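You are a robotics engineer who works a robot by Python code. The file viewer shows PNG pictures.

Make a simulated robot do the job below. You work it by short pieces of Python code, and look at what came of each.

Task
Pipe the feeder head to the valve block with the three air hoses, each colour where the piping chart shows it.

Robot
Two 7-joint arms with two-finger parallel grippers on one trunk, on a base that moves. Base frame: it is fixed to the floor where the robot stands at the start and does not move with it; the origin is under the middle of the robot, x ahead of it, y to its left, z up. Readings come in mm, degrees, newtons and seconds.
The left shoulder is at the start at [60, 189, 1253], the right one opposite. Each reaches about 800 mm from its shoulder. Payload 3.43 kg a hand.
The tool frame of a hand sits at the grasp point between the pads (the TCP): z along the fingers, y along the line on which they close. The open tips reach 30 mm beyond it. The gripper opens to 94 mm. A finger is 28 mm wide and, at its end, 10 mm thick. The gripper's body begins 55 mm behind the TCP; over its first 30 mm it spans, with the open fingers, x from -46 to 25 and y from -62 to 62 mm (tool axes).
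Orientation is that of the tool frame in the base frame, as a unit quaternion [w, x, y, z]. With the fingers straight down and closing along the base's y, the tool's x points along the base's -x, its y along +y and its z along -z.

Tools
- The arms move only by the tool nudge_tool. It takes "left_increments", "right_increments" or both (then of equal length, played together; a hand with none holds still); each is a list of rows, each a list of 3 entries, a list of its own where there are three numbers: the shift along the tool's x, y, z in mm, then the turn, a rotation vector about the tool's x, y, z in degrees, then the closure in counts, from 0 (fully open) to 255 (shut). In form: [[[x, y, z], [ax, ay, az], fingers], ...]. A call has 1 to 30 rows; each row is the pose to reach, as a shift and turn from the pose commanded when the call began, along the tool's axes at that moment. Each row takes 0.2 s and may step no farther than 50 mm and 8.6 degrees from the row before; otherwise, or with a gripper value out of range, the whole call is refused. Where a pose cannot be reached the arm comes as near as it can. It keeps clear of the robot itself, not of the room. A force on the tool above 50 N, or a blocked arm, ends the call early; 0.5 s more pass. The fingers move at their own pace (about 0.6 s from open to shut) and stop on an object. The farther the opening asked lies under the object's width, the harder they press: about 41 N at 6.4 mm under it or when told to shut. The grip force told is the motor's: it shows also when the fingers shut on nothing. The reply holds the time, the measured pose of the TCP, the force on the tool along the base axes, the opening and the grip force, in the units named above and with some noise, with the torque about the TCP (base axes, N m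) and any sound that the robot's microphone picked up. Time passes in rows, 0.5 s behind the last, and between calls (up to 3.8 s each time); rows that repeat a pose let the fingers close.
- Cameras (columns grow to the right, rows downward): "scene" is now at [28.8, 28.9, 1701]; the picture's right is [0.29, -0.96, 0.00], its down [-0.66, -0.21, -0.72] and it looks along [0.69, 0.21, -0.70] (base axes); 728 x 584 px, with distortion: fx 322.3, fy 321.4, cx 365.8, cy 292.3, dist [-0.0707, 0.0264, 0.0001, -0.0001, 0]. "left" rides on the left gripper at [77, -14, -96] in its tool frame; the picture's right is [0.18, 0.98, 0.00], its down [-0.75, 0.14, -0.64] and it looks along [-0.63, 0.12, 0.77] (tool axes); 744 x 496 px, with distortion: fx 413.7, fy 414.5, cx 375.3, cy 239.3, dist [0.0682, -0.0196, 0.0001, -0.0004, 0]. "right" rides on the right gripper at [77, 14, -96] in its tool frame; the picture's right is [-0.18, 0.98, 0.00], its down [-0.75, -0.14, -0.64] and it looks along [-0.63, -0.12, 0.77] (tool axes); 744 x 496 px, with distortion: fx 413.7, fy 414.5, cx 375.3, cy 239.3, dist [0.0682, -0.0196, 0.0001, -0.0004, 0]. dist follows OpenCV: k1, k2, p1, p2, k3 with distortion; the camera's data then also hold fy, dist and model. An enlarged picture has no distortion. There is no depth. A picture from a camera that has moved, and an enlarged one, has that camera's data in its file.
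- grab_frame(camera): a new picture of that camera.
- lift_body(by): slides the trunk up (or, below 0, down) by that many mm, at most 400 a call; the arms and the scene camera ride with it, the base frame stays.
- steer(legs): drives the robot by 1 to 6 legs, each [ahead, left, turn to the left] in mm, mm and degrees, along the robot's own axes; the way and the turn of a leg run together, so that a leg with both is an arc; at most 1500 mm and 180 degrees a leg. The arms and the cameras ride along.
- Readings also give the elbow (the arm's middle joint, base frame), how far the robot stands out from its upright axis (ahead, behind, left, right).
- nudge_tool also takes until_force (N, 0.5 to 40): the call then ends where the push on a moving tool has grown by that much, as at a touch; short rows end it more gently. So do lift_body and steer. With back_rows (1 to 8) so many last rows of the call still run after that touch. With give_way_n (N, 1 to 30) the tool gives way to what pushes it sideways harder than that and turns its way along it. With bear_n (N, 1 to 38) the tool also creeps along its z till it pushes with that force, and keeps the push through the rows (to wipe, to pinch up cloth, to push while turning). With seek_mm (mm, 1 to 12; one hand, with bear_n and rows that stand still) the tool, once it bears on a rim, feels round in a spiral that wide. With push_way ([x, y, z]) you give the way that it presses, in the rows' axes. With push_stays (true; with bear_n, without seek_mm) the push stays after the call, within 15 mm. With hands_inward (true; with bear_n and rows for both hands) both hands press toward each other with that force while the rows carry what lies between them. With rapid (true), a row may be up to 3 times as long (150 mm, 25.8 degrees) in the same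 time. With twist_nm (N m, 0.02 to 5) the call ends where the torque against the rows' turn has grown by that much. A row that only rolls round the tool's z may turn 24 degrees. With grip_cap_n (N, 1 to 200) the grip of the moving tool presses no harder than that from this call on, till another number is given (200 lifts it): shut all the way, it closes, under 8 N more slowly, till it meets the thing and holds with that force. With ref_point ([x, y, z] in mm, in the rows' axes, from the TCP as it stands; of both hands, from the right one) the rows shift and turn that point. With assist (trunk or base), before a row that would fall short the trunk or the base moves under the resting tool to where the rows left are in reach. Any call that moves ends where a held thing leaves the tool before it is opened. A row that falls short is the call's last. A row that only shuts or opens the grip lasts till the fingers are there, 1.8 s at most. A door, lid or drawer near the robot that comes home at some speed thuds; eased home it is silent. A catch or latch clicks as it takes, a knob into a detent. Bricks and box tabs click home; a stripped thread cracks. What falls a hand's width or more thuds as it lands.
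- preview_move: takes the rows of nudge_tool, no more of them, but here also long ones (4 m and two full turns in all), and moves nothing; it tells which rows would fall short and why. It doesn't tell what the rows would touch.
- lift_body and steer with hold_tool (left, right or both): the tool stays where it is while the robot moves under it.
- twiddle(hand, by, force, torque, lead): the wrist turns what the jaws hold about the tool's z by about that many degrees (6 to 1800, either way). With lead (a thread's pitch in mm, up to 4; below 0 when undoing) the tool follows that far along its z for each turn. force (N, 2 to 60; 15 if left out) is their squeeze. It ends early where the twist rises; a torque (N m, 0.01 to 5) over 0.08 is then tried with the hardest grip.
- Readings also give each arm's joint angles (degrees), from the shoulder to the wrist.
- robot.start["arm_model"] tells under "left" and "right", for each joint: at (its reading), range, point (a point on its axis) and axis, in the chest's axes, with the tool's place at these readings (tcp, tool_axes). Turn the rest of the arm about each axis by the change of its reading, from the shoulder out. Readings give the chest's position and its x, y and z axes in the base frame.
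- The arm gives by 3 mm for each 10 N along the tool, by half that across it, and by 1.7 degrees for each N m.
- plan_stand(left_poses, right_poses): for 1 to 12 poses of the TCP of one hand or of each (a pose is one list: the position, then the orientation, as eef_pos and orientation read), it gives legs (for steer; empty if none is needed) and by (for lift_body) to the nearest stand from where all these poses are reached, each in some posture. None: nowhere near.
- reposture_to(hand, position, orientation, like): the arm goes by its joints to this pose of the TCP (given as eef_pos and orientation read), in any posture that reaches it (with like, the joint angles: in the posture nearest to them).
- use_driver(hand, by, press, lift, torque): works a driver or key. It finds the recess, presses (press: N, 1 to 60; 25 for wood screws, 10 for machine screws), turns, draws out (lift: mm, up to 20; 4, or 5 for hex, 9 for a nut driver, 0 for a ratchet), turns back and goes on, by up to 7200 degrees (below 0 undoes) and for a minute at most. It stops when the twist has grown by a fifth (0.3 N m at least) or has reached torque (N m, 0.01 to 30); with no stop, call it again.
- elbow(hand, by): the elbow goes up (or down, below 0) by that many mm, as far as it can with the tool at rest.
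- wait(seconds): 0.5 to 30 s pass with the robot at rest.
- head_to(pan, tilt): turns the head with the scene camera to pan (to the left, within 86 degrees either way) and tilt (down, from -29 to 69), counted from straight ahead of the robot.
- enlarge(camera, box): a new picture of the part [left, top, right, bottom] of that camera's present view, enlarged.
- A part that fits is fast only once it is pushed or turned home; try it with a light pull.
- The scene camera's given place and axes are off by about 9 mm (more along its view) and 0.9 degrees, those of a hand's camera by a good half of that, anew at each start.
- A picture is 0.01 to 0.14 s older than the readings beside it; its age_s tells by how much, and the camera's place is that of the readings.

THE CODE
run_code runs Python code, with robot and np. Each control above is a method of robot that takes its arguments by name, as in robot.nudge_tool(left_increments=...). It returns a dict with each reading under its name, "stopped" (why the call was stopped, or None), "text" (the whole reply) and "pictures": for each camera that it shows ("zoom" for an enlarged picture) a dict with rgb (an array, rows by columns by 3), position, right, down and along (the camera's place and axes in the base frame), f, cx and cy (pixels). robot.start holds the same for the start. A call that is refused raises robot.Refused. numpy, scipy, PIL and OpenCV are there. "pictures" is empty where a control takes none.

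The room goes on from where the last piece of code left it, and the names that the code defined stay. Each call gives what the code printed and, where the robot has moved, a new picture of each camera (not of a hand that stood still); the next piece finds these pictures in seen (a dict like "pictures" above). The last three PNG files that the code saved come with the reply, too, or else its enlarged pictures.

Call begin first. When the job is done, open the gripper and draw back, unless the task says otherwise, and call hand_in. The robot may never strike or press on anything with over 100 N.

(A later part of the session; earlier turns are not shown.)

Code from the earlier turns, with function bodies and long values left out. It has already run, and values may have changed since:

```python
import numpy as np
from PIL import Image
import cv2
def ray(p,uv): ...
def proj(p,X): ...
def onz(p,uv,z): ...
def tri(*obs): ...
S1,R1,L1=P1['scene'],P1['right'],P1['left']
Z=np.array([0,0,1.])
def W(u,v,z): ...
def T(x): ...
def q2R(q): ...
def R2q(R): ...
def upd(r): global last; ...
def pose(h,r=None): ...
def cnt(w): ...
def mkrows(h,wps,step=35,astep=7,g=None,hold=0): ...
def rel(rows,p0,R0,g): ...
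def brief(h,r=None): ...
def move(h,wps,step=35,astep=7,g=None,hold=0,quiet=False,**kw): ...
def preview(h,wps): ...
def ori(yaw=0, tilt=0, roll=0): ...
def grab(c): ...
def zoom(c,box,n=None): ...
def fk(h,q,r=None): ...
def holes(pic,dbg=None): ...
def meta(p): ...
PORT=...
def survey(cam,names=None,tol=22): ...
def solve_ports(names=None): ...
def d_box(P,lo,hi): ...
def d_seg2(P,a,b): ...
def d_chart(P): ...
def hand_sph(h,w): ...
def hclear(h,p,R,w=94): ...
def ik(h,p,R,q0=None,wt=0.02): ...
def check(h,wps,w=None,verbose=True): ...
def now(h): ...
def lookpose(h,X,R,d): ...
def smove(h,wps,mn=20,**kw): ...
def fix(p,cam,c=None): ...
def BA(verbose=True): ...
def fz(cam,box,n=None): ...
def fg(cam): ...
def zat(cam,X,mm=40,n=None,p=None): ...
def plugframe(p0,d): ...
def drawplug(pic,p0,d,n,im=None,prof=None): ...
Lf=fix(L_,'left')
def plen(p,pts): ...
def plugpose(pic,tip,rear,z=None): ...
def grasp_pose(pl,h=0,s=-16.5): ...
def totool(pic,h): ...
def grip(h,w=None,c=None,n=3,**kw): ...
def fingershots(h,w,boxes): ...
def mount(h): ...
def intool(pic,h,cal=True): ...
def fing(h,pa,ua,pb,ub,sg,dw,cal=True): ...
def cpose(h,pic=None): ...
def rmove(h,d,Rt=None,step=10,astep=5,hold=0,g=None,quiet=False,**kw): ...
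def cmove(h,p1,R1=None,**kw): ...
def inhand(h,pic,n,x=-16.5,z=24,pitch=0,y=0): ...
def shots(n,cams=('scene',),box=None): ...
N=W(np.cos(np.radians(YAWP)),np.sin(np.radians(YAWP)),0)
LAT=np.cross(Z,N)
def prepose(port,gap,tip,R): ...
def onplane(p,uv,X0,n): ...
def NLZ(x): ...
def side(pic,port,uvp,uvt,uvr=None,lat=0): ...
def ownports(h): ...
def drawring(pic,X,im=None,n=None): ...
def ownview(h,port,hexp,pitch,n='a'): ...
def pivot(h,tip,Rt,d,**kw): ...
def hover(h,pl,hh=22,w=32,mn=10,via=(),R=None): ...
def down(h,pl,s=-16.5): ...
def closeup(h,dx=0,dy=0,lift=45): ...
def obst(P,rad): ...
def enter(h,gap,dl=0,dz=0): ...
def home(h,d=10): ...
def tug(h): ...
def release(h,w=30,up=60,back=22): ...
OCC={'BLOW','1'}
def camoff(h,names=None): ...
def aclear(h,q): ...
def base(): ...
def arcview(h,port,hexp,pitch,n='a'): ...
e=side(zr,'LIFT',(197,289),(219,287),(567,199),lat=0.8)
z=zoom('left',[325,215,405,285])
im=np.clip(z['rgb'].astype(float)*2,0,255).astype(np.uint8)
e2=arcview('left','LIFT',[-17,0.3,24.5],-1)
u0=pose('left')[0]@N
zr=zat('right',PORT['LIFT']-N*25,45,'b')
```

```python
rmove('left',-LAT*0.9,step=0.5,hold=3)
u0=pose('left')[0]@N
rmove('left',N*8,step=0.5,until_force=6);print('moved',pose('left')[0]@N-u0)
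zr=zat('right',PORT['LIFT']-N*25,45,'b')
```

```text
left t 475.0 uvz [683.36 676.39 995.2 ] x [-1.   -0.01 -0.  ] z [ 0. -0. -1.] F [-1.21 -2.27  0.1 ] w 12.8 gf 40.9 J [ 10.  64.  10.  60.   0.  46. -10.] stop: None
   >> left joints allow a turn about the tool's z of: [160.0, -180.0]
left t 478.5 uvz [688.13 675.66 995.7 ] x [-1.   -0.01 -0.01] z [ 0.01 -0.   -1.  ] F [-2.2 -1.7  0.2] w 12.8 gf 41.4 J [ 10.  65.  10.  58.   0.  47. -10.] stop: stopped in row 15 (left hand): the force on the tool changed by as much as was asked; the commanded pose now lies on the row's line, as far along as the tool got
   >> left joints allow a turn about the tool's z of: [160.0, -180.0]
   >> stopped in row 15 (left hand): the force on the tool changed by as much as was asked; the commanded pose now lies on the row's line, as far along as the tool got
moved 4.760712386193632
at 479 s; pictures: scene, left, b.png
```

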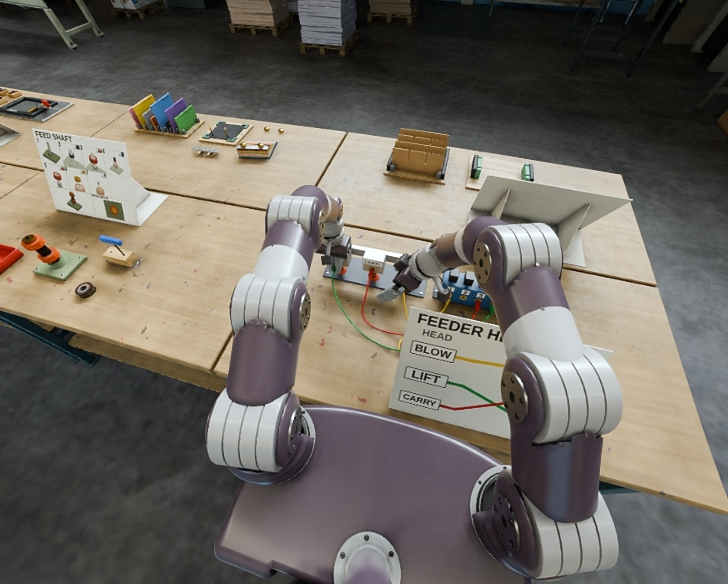

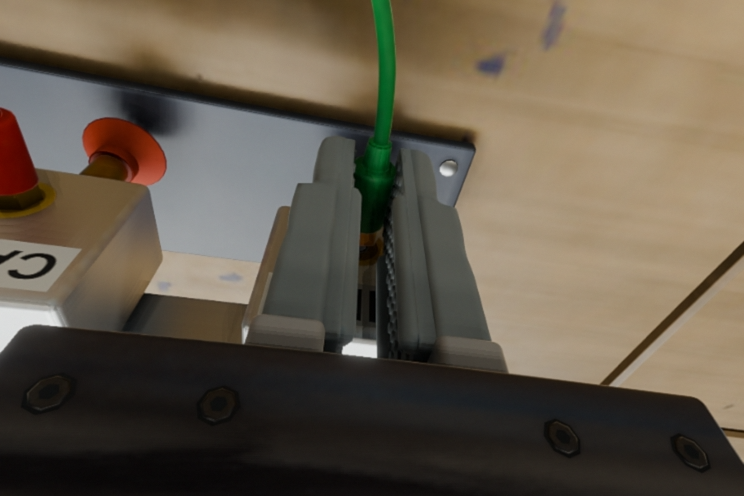

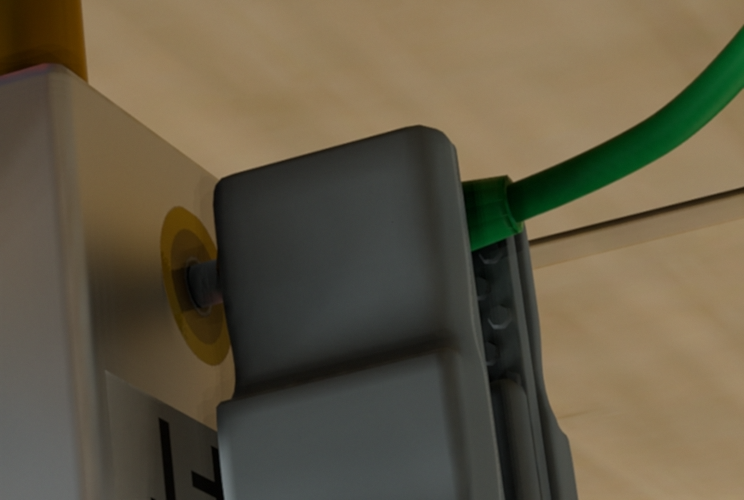

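```python
rmove('left',-LAT*0.5,hold=1,quiet=True)
s=home('left',10);print('snap',s)
zr=zat('right',PORT['LIFT']-N*25,45,'b')
if s: print('held',tug('left'))
```

```text
left t 482.3 uvz [693.48 676.34 996.1 ] x [-1.   -0.01  0.01] z [-0.01 -0.   -1.  ] F [-10.76   0.74   1.9 ] w 12.8 gf 41.0 J [10. 68.  8. 55.  0. 50. -9.] stop: None
   >> left joints allow a turn about the tool's z of: [160.0, -180.0]
   >> heard: snap
snap True
left t 485.7 uvz [693.16 676.31 995.9 ] x [-1.   -0.01 -0.01] z [ 0.01 -0.   -1.  ] F [ 1.84  2.31 -1.4 ] w 12.8 gf 40.8 J [10. 66.  9. 57.  0. 48. -9.] stop: stopped in row 6 (left hand): the force on the tool changed by as much as was asked; the commanded pose now lies on the row's line, as far along as the tool got
   >> left joints allow a turn about the tool's z of: [160.0, -180.0]
   >> stopped in row 6 (left hand): the force on the tool changed by as much as was asked; the commanded pose now lies on the row's line, as far along as the tool got
held True
at 486 s; pictures: scene, left, b.png
```

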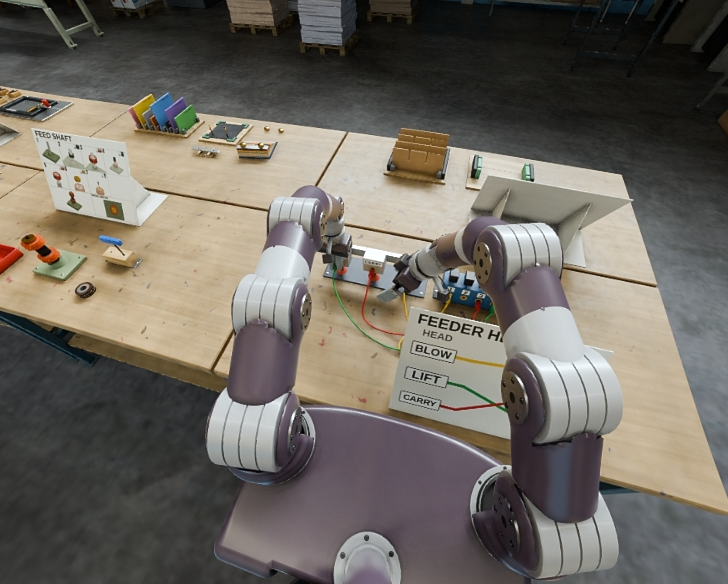

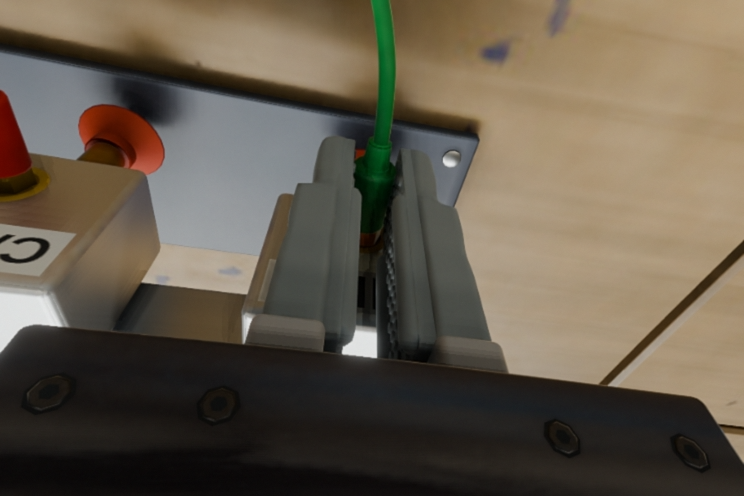

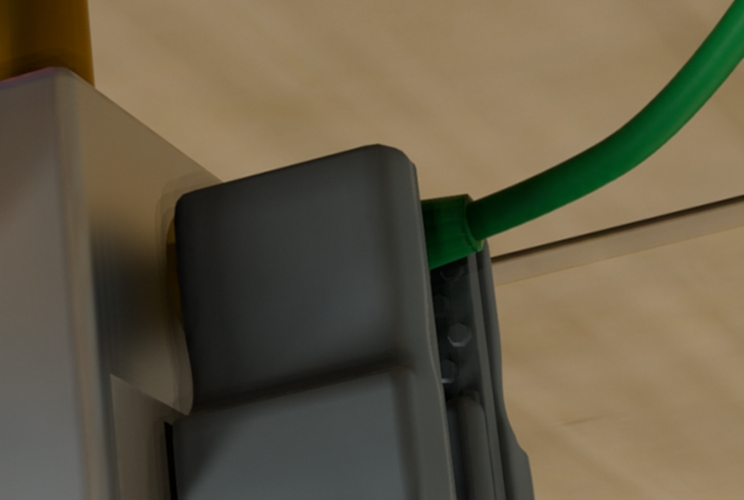

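```python
OCC.add('LIFT')
release('left')
r=smove('left',[(W(600,700,1110),ori(-20,0)),(W(480,700,1150),ori(-35,15))],mn=15,g=0)
tiles=[]
def tile(cam,n):
    z=zat(cam,PORT[n]-N*15,36);im=np.clip(z['rgb'][::-1,::-1].astype(float)*1.5,0,255).astype(np.uint8);im=cv2.resize(im,(496,333));cv2.putText(im,n,(8,28),0,0.9,(255,255,255),2);tiles.append(im)
tile('right','LIFT')
r=smove('right',[(W(625,375,1060),ori(77,30))],mn=12,hold=1);tile('right','CARRY')
r=smove('right',[(W(630,270,1060),ori(78,28))],mn=12,hold=1);tile('right','BLOW')
r=smove('right',[(W(635,200,1055),ori(82,8))],mn=12,hold=1);tile('right','1')
r=smove('right',[(W(635,120,1055),ori(80,5))],mn=12,hold=1);tile('right','3');tile('right','4')
Image.fromarray(np.vstack([np.hstack(tiles[:3]),np.hstack(tiles[3:])])).save('a.png')
```

```text
left t 489.3 uvz [ 666.46  674.18 1060.7 ] x [-1.   -0.01 -0.01] z [ 0.01 -0.   -1.  ] F [-0.27 -0.65  0.8 ] w 30.0 gf 0.1 J [ 10.  52.  12.  69.   0.  48. -10.] stop: None
   >> left joints allow a turn about the tool's z of: [160.0, -180.0]
 now hand {'chart': 216, 'table': 150, 'head': 37, 'valve': 296} arm {'chart': 252, 'table': 343, 'head': 197, 'valve': 389}
 chk hand {'chart': 211, 'table': 167, 'head': 63, 'valve': 311} arm {'chart': 265, 'table': 360, 'head': 220, 'valve': 410} ikerr 0.0 q [ 29.   5.  28. 113.  28.  30. -88.]
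left t 491.2 uvz [ 478.98  700.28 1149.9 ] x [-0.79  0.55 -0.26] z [ 0.21 -0.14 -0.97] F [-0.9  -0.69  0.1 ] w 93.5 gf 0.2 J [ 28.   5.  28. 114.  28.  29. -87.] stop: None
   >> left joints allow a turn about the tool's z of: [90.0, -260.0]
 now hand {'chart': 217, 'table': 238, 'head': 219, 'valve': 412} arm {'chart': 327, 'table': 370, 'head': 394, 'valve': 558}
 chk hand {'chart': 35, 'table': 144, 'head': 34, 'valve': 65} arm {'chart': 81, 'table': 308, 'head': 202, 'valve': 225} ikerr 0.0 q [  -9.   41.   24.   81.   54.   35. -113.]
right t 492.4 uvz [ 625.76  373.53 1060.7 ] x [-0.2  -0.84 -0.51] z [ 0.12  0.49 -0.86] F [0.64 0.45 0.3 ] w 94.0 gf 0.0 J [  -9.   39.   25.   81.   55.   35. -114.] stop: None
   >> right joints allow a turn about the tool's z of: [290.0, -60.0]
 now hand {'chart': 37, 'table': 149, 'head': 54, 'valve': 64} arm {'chart': 86, 'table': 316, 'head': 231, 'valve': 232}
 chk hand {'chart': 39, 'table': 148, 'head': 73, 'valve': 55} arm {'chart': 89, 'table': 316, 'head': 238, 'valve': 229} ikerr 0.0 q [   4.   40.   24.   80.   46.   41. -118.]
right t 493.6 uvz [ 629.5   272.83 1062.7 ] x [-0.18 -0.87 -0.47] z [ 0.1   0.46 -0.89] F [-0.02  0.32 -0.1 ] w 94.0 gf 0.0 J [   3.   39.   25.   81.   46.   40. -118.] stop: None
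   >> right joints allow a turn about the tool's z of: [290.0, -60.0]
 now hand {'chart': 44, 'table': 151, 'head': 120, 'valve': 57} arm {'chart': 95, 'table': 321, 'head': 281, 'valve': 233}
 chk hand {'chart': 49, 'table': 143, 'head': 141, 'valve': 49} arm {'chart': 108, 'table': 329, 'head': 282, 'valve': 235} ikerr 0.0 q [  4.  43.  19.  77.  12.  40. -95.]
right t 494.6 uvz [ 637.93  197.68 1052.7 ] x [-0.13 -0.98 -0.14] z [ 0.02  0.14 -0.99] F [-0.34 -0.53 -0.8 ] w 94.0 gf 0.1 J [  4.  43.  19.  78.  13.  40. -96.] stop: None
   >> right joints allow a turn about the tool's z of: [260.0, -70.0]
 now hand {'chart': 60, 'table': 141, 'head': 184, 'valve': 45} arm {'chart': 120, 'table': 335, 'head': 286, 'valve': 236}
 chk hand {'chart': 58, 'table': 142, 'head': 206, 'valve': 46} arm {'chart': 121, 'table': 334, 'head': 299, 'valve': 235} ikerr 0.0 q [ 12.  45.  17.  75.   7.  42. -97.]
right t 495.9 uvz [ 633.23  121.71 1055.3 ] x [-0.17 -0.98 -0.09] z [ 0.01  0.09 -1.  ] F [ 0.1   0.39 -1.2 ] w 94.0 gf 0.1 J [ 12.  45.  18.  76.   7.  43. -97.] stop: None
   >> right joints allow a turn about the tool's z of: [270.0, -70.0]
 now hand {'chart': 57, 'table': 144, 'head': 251, 'valve': 50} arm {'chart': 122, 'table': 338, 'head': 334, 'valve': 240}
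at 496 s; pictures: scene, right, left, a.png
```

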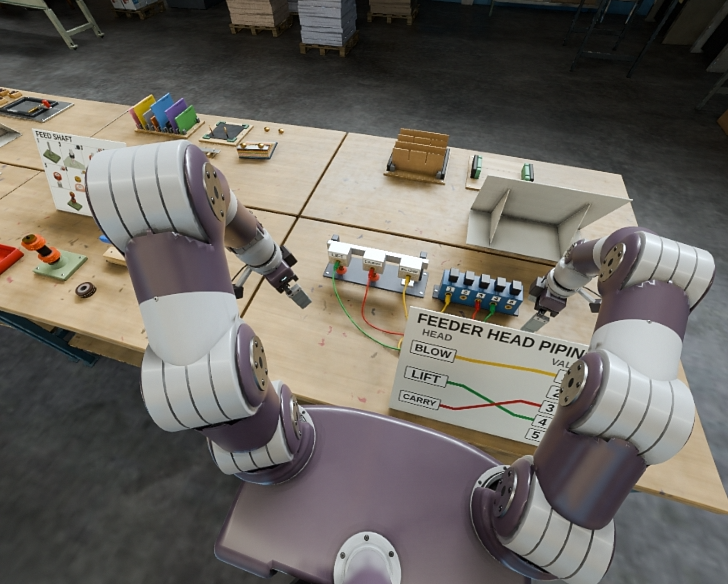

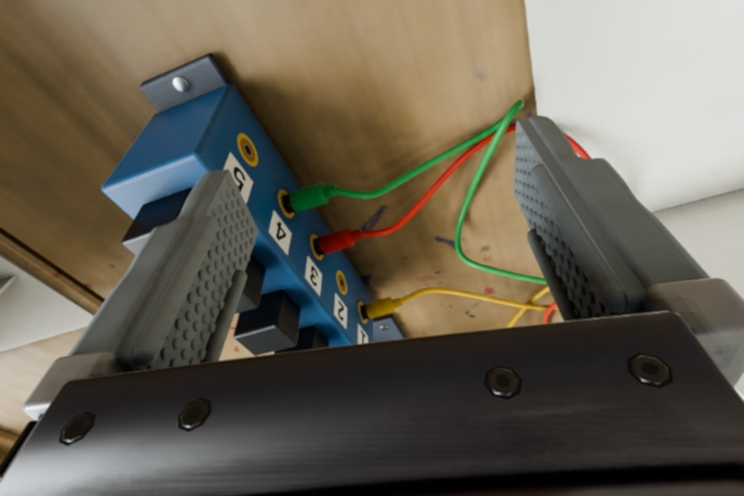

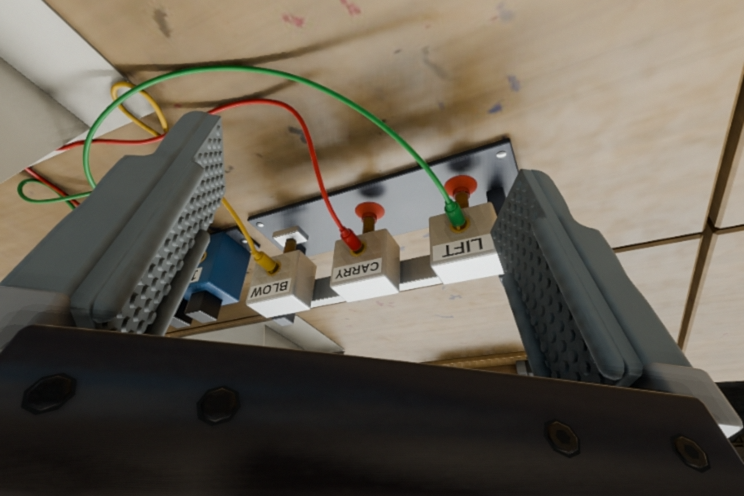

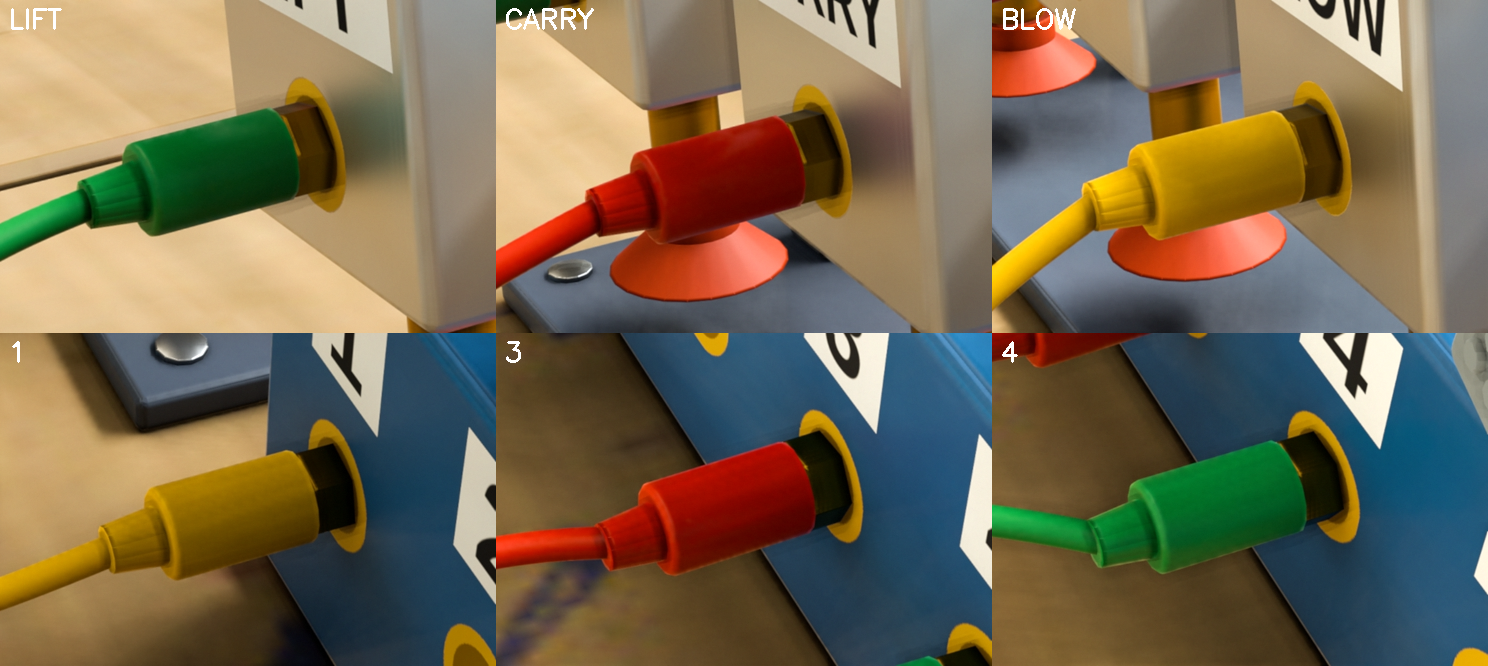

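```python
r=smove('right',[(W(630,0,1075),ori(70,5)),(W(595,-110,1090),ori(40,5)),(W(470,-130,1140),ori(15,5))],mn=15)
r=smove('left',[(W(420,700,1160),ori(-45,18))],mn=15)
upd(robot.head_to(pan=0,tilt=55))
upd(robot.wait(seconds=5));brief('left');brief('right')
zs=zoom('scene',[280,230,580,440],'a')
Pz=fg('left');zc_=zat('left',W(499,427,1144),60,None,Pz);im=zc_['rgb'].copy();cv2.drawMarker(im,tuple(int(t) for t in proj(zc_,W(498,426.9,1144.7))),(255,0,0),0,14);Image.fromarray(im).save('b.png')
```

```text
chk hand {'chart': 47, 'table': 148, 'head': 277, 'valve': 61} arm {'chart': 124, 'table': 341, 'head': 353, 'valve': 246} ikerr 0.0 q [ 50.  32.  13.  88.   6.  45. -69.]
right t 499.0 uvz [ 468.99 -132.7  1139.7 ] x [-0.96 -0.26 -0.09] z [ 0.09  0.02 -1.  ] F [-0.29 -0.34  0.6 ] w 94.0 gf 0.0 J [ 50.  30.  18.  85.   7.  46. -69.] stop: None
   >> right joints allow a turn about the tool's z of: [240.0, -100.0]
 now hand {'chart': 77, 'table': 228, 'head': 546, 'valve': 343} arm {'chart': 207, 'table': 369, 'head': 589, 'valve': 478}
 chk hand {'chart': 224, 'table': 244, 'head': 244, 'valve': 436} arm {'chart': 336, 'table': 370, 'head': 415, 'valve': 579} ikerr 0.0 q [  38.   -3.   32.  120.   33.   34. -111.]
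left t 499.8 uvz [ 420.64  696.87 1158.8 ] x [-0.67  0.68 -0.31] z [ 0.22 -0.22 -0.95] F [-0.37 -0.21  0.5 ] w 93.5 gf 0.1 J [  38.   -4.   32.  120.   34.   34. -112.] stop: None
   >> left joints allow a turn about the tool's z of: [60.0, -290.0]
 now hand {'chart': 234, 'table': 247, 'head': 268, 'valve': 459} arm {'chart': 336, 'table': 370, 'head': 439, 'valve': 601}
left t 505.9 uvz [ 418.65  699.15 1158.7 ] x [-0.67  0.67 -0.31] z [ 0.22 -0.22 -0.95] F [ 0.12  0.07 -0.4 ] w 93.5 gf 0.0 J [  38.   -4.   32.  120.   33.   34. -112.] stop: None
right t 505.9 uvz [ 469.36 -132.9  1139.4 ] x [-0.96 -0.26 -0.09] z [ 0.08  0.02 -1.  ] F [-0.07  0.53 -0.1 ] w 94.0 gf 0.0 J [ 50.  30.  18.  85.   6.  46. -69.] stop: None
at 506 s; pictures: scene, right, left, a.png, b.png
```

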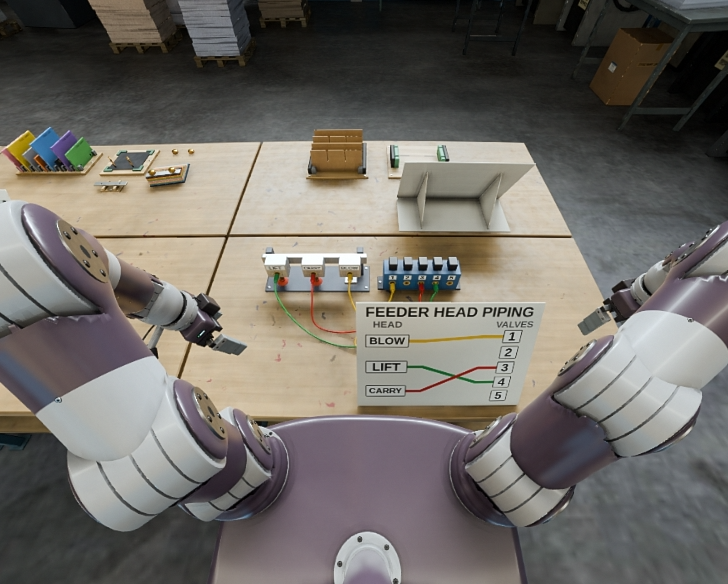

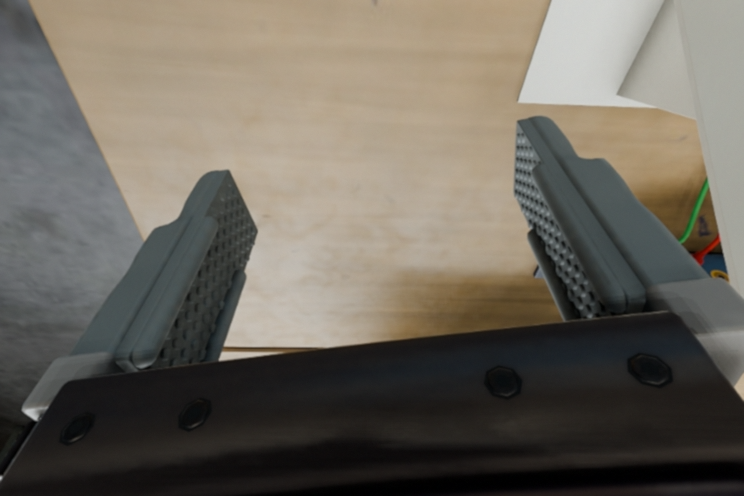

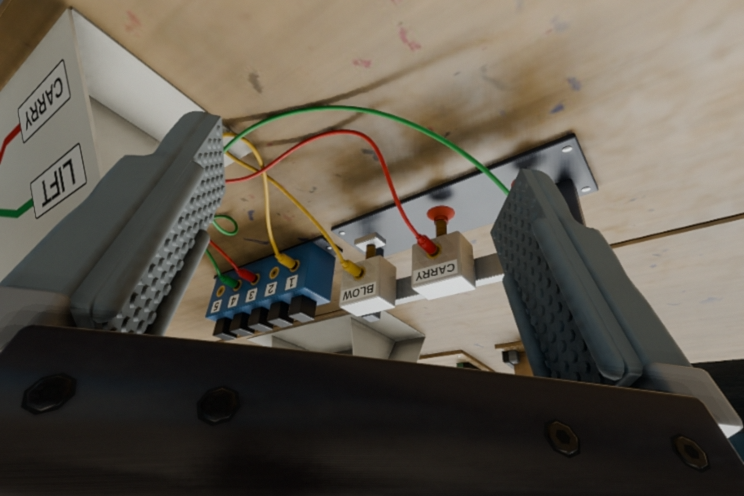

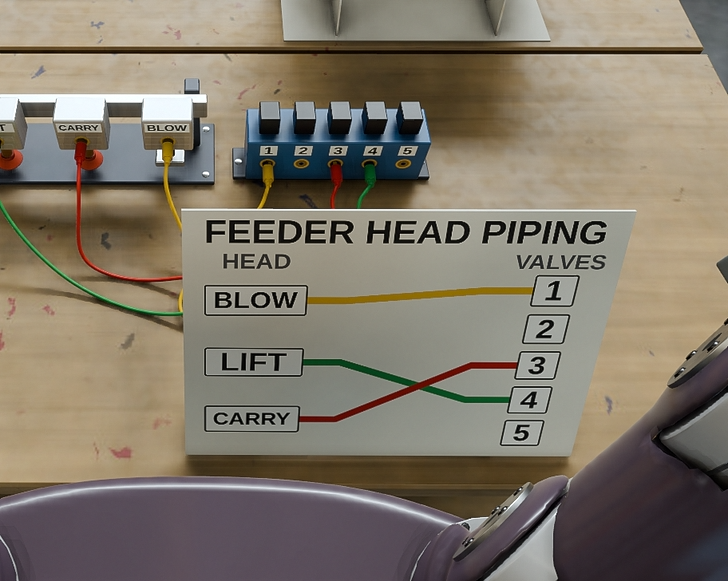

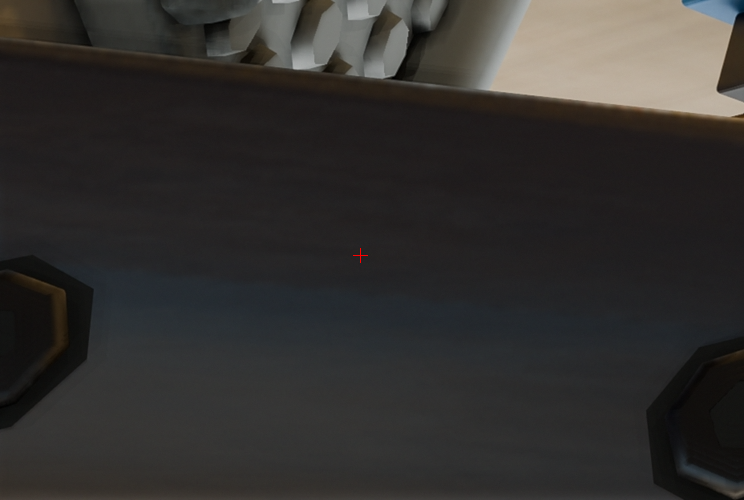

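```python
print('front left now',T(onz(Pz,(69,8),882)),'at start',T(onz(Lf,(369,27),882)))
print('back right now',T(onz(fix(seen['right'],'right'),(518,102),882)),'at start',T(onz(fix(R1,'right'),(649,163),882)))
```

```text
front left now [348.75 423.11 882.  ] at start [349.34 423.43 882.  ]
back right now [546.54   6.51 882.  ] at start [548.19   6.18 882.  ]
at 506 s; pictures: none, as the robot has not moved
```

Request:
hand_in()

```text
Handed in.
```

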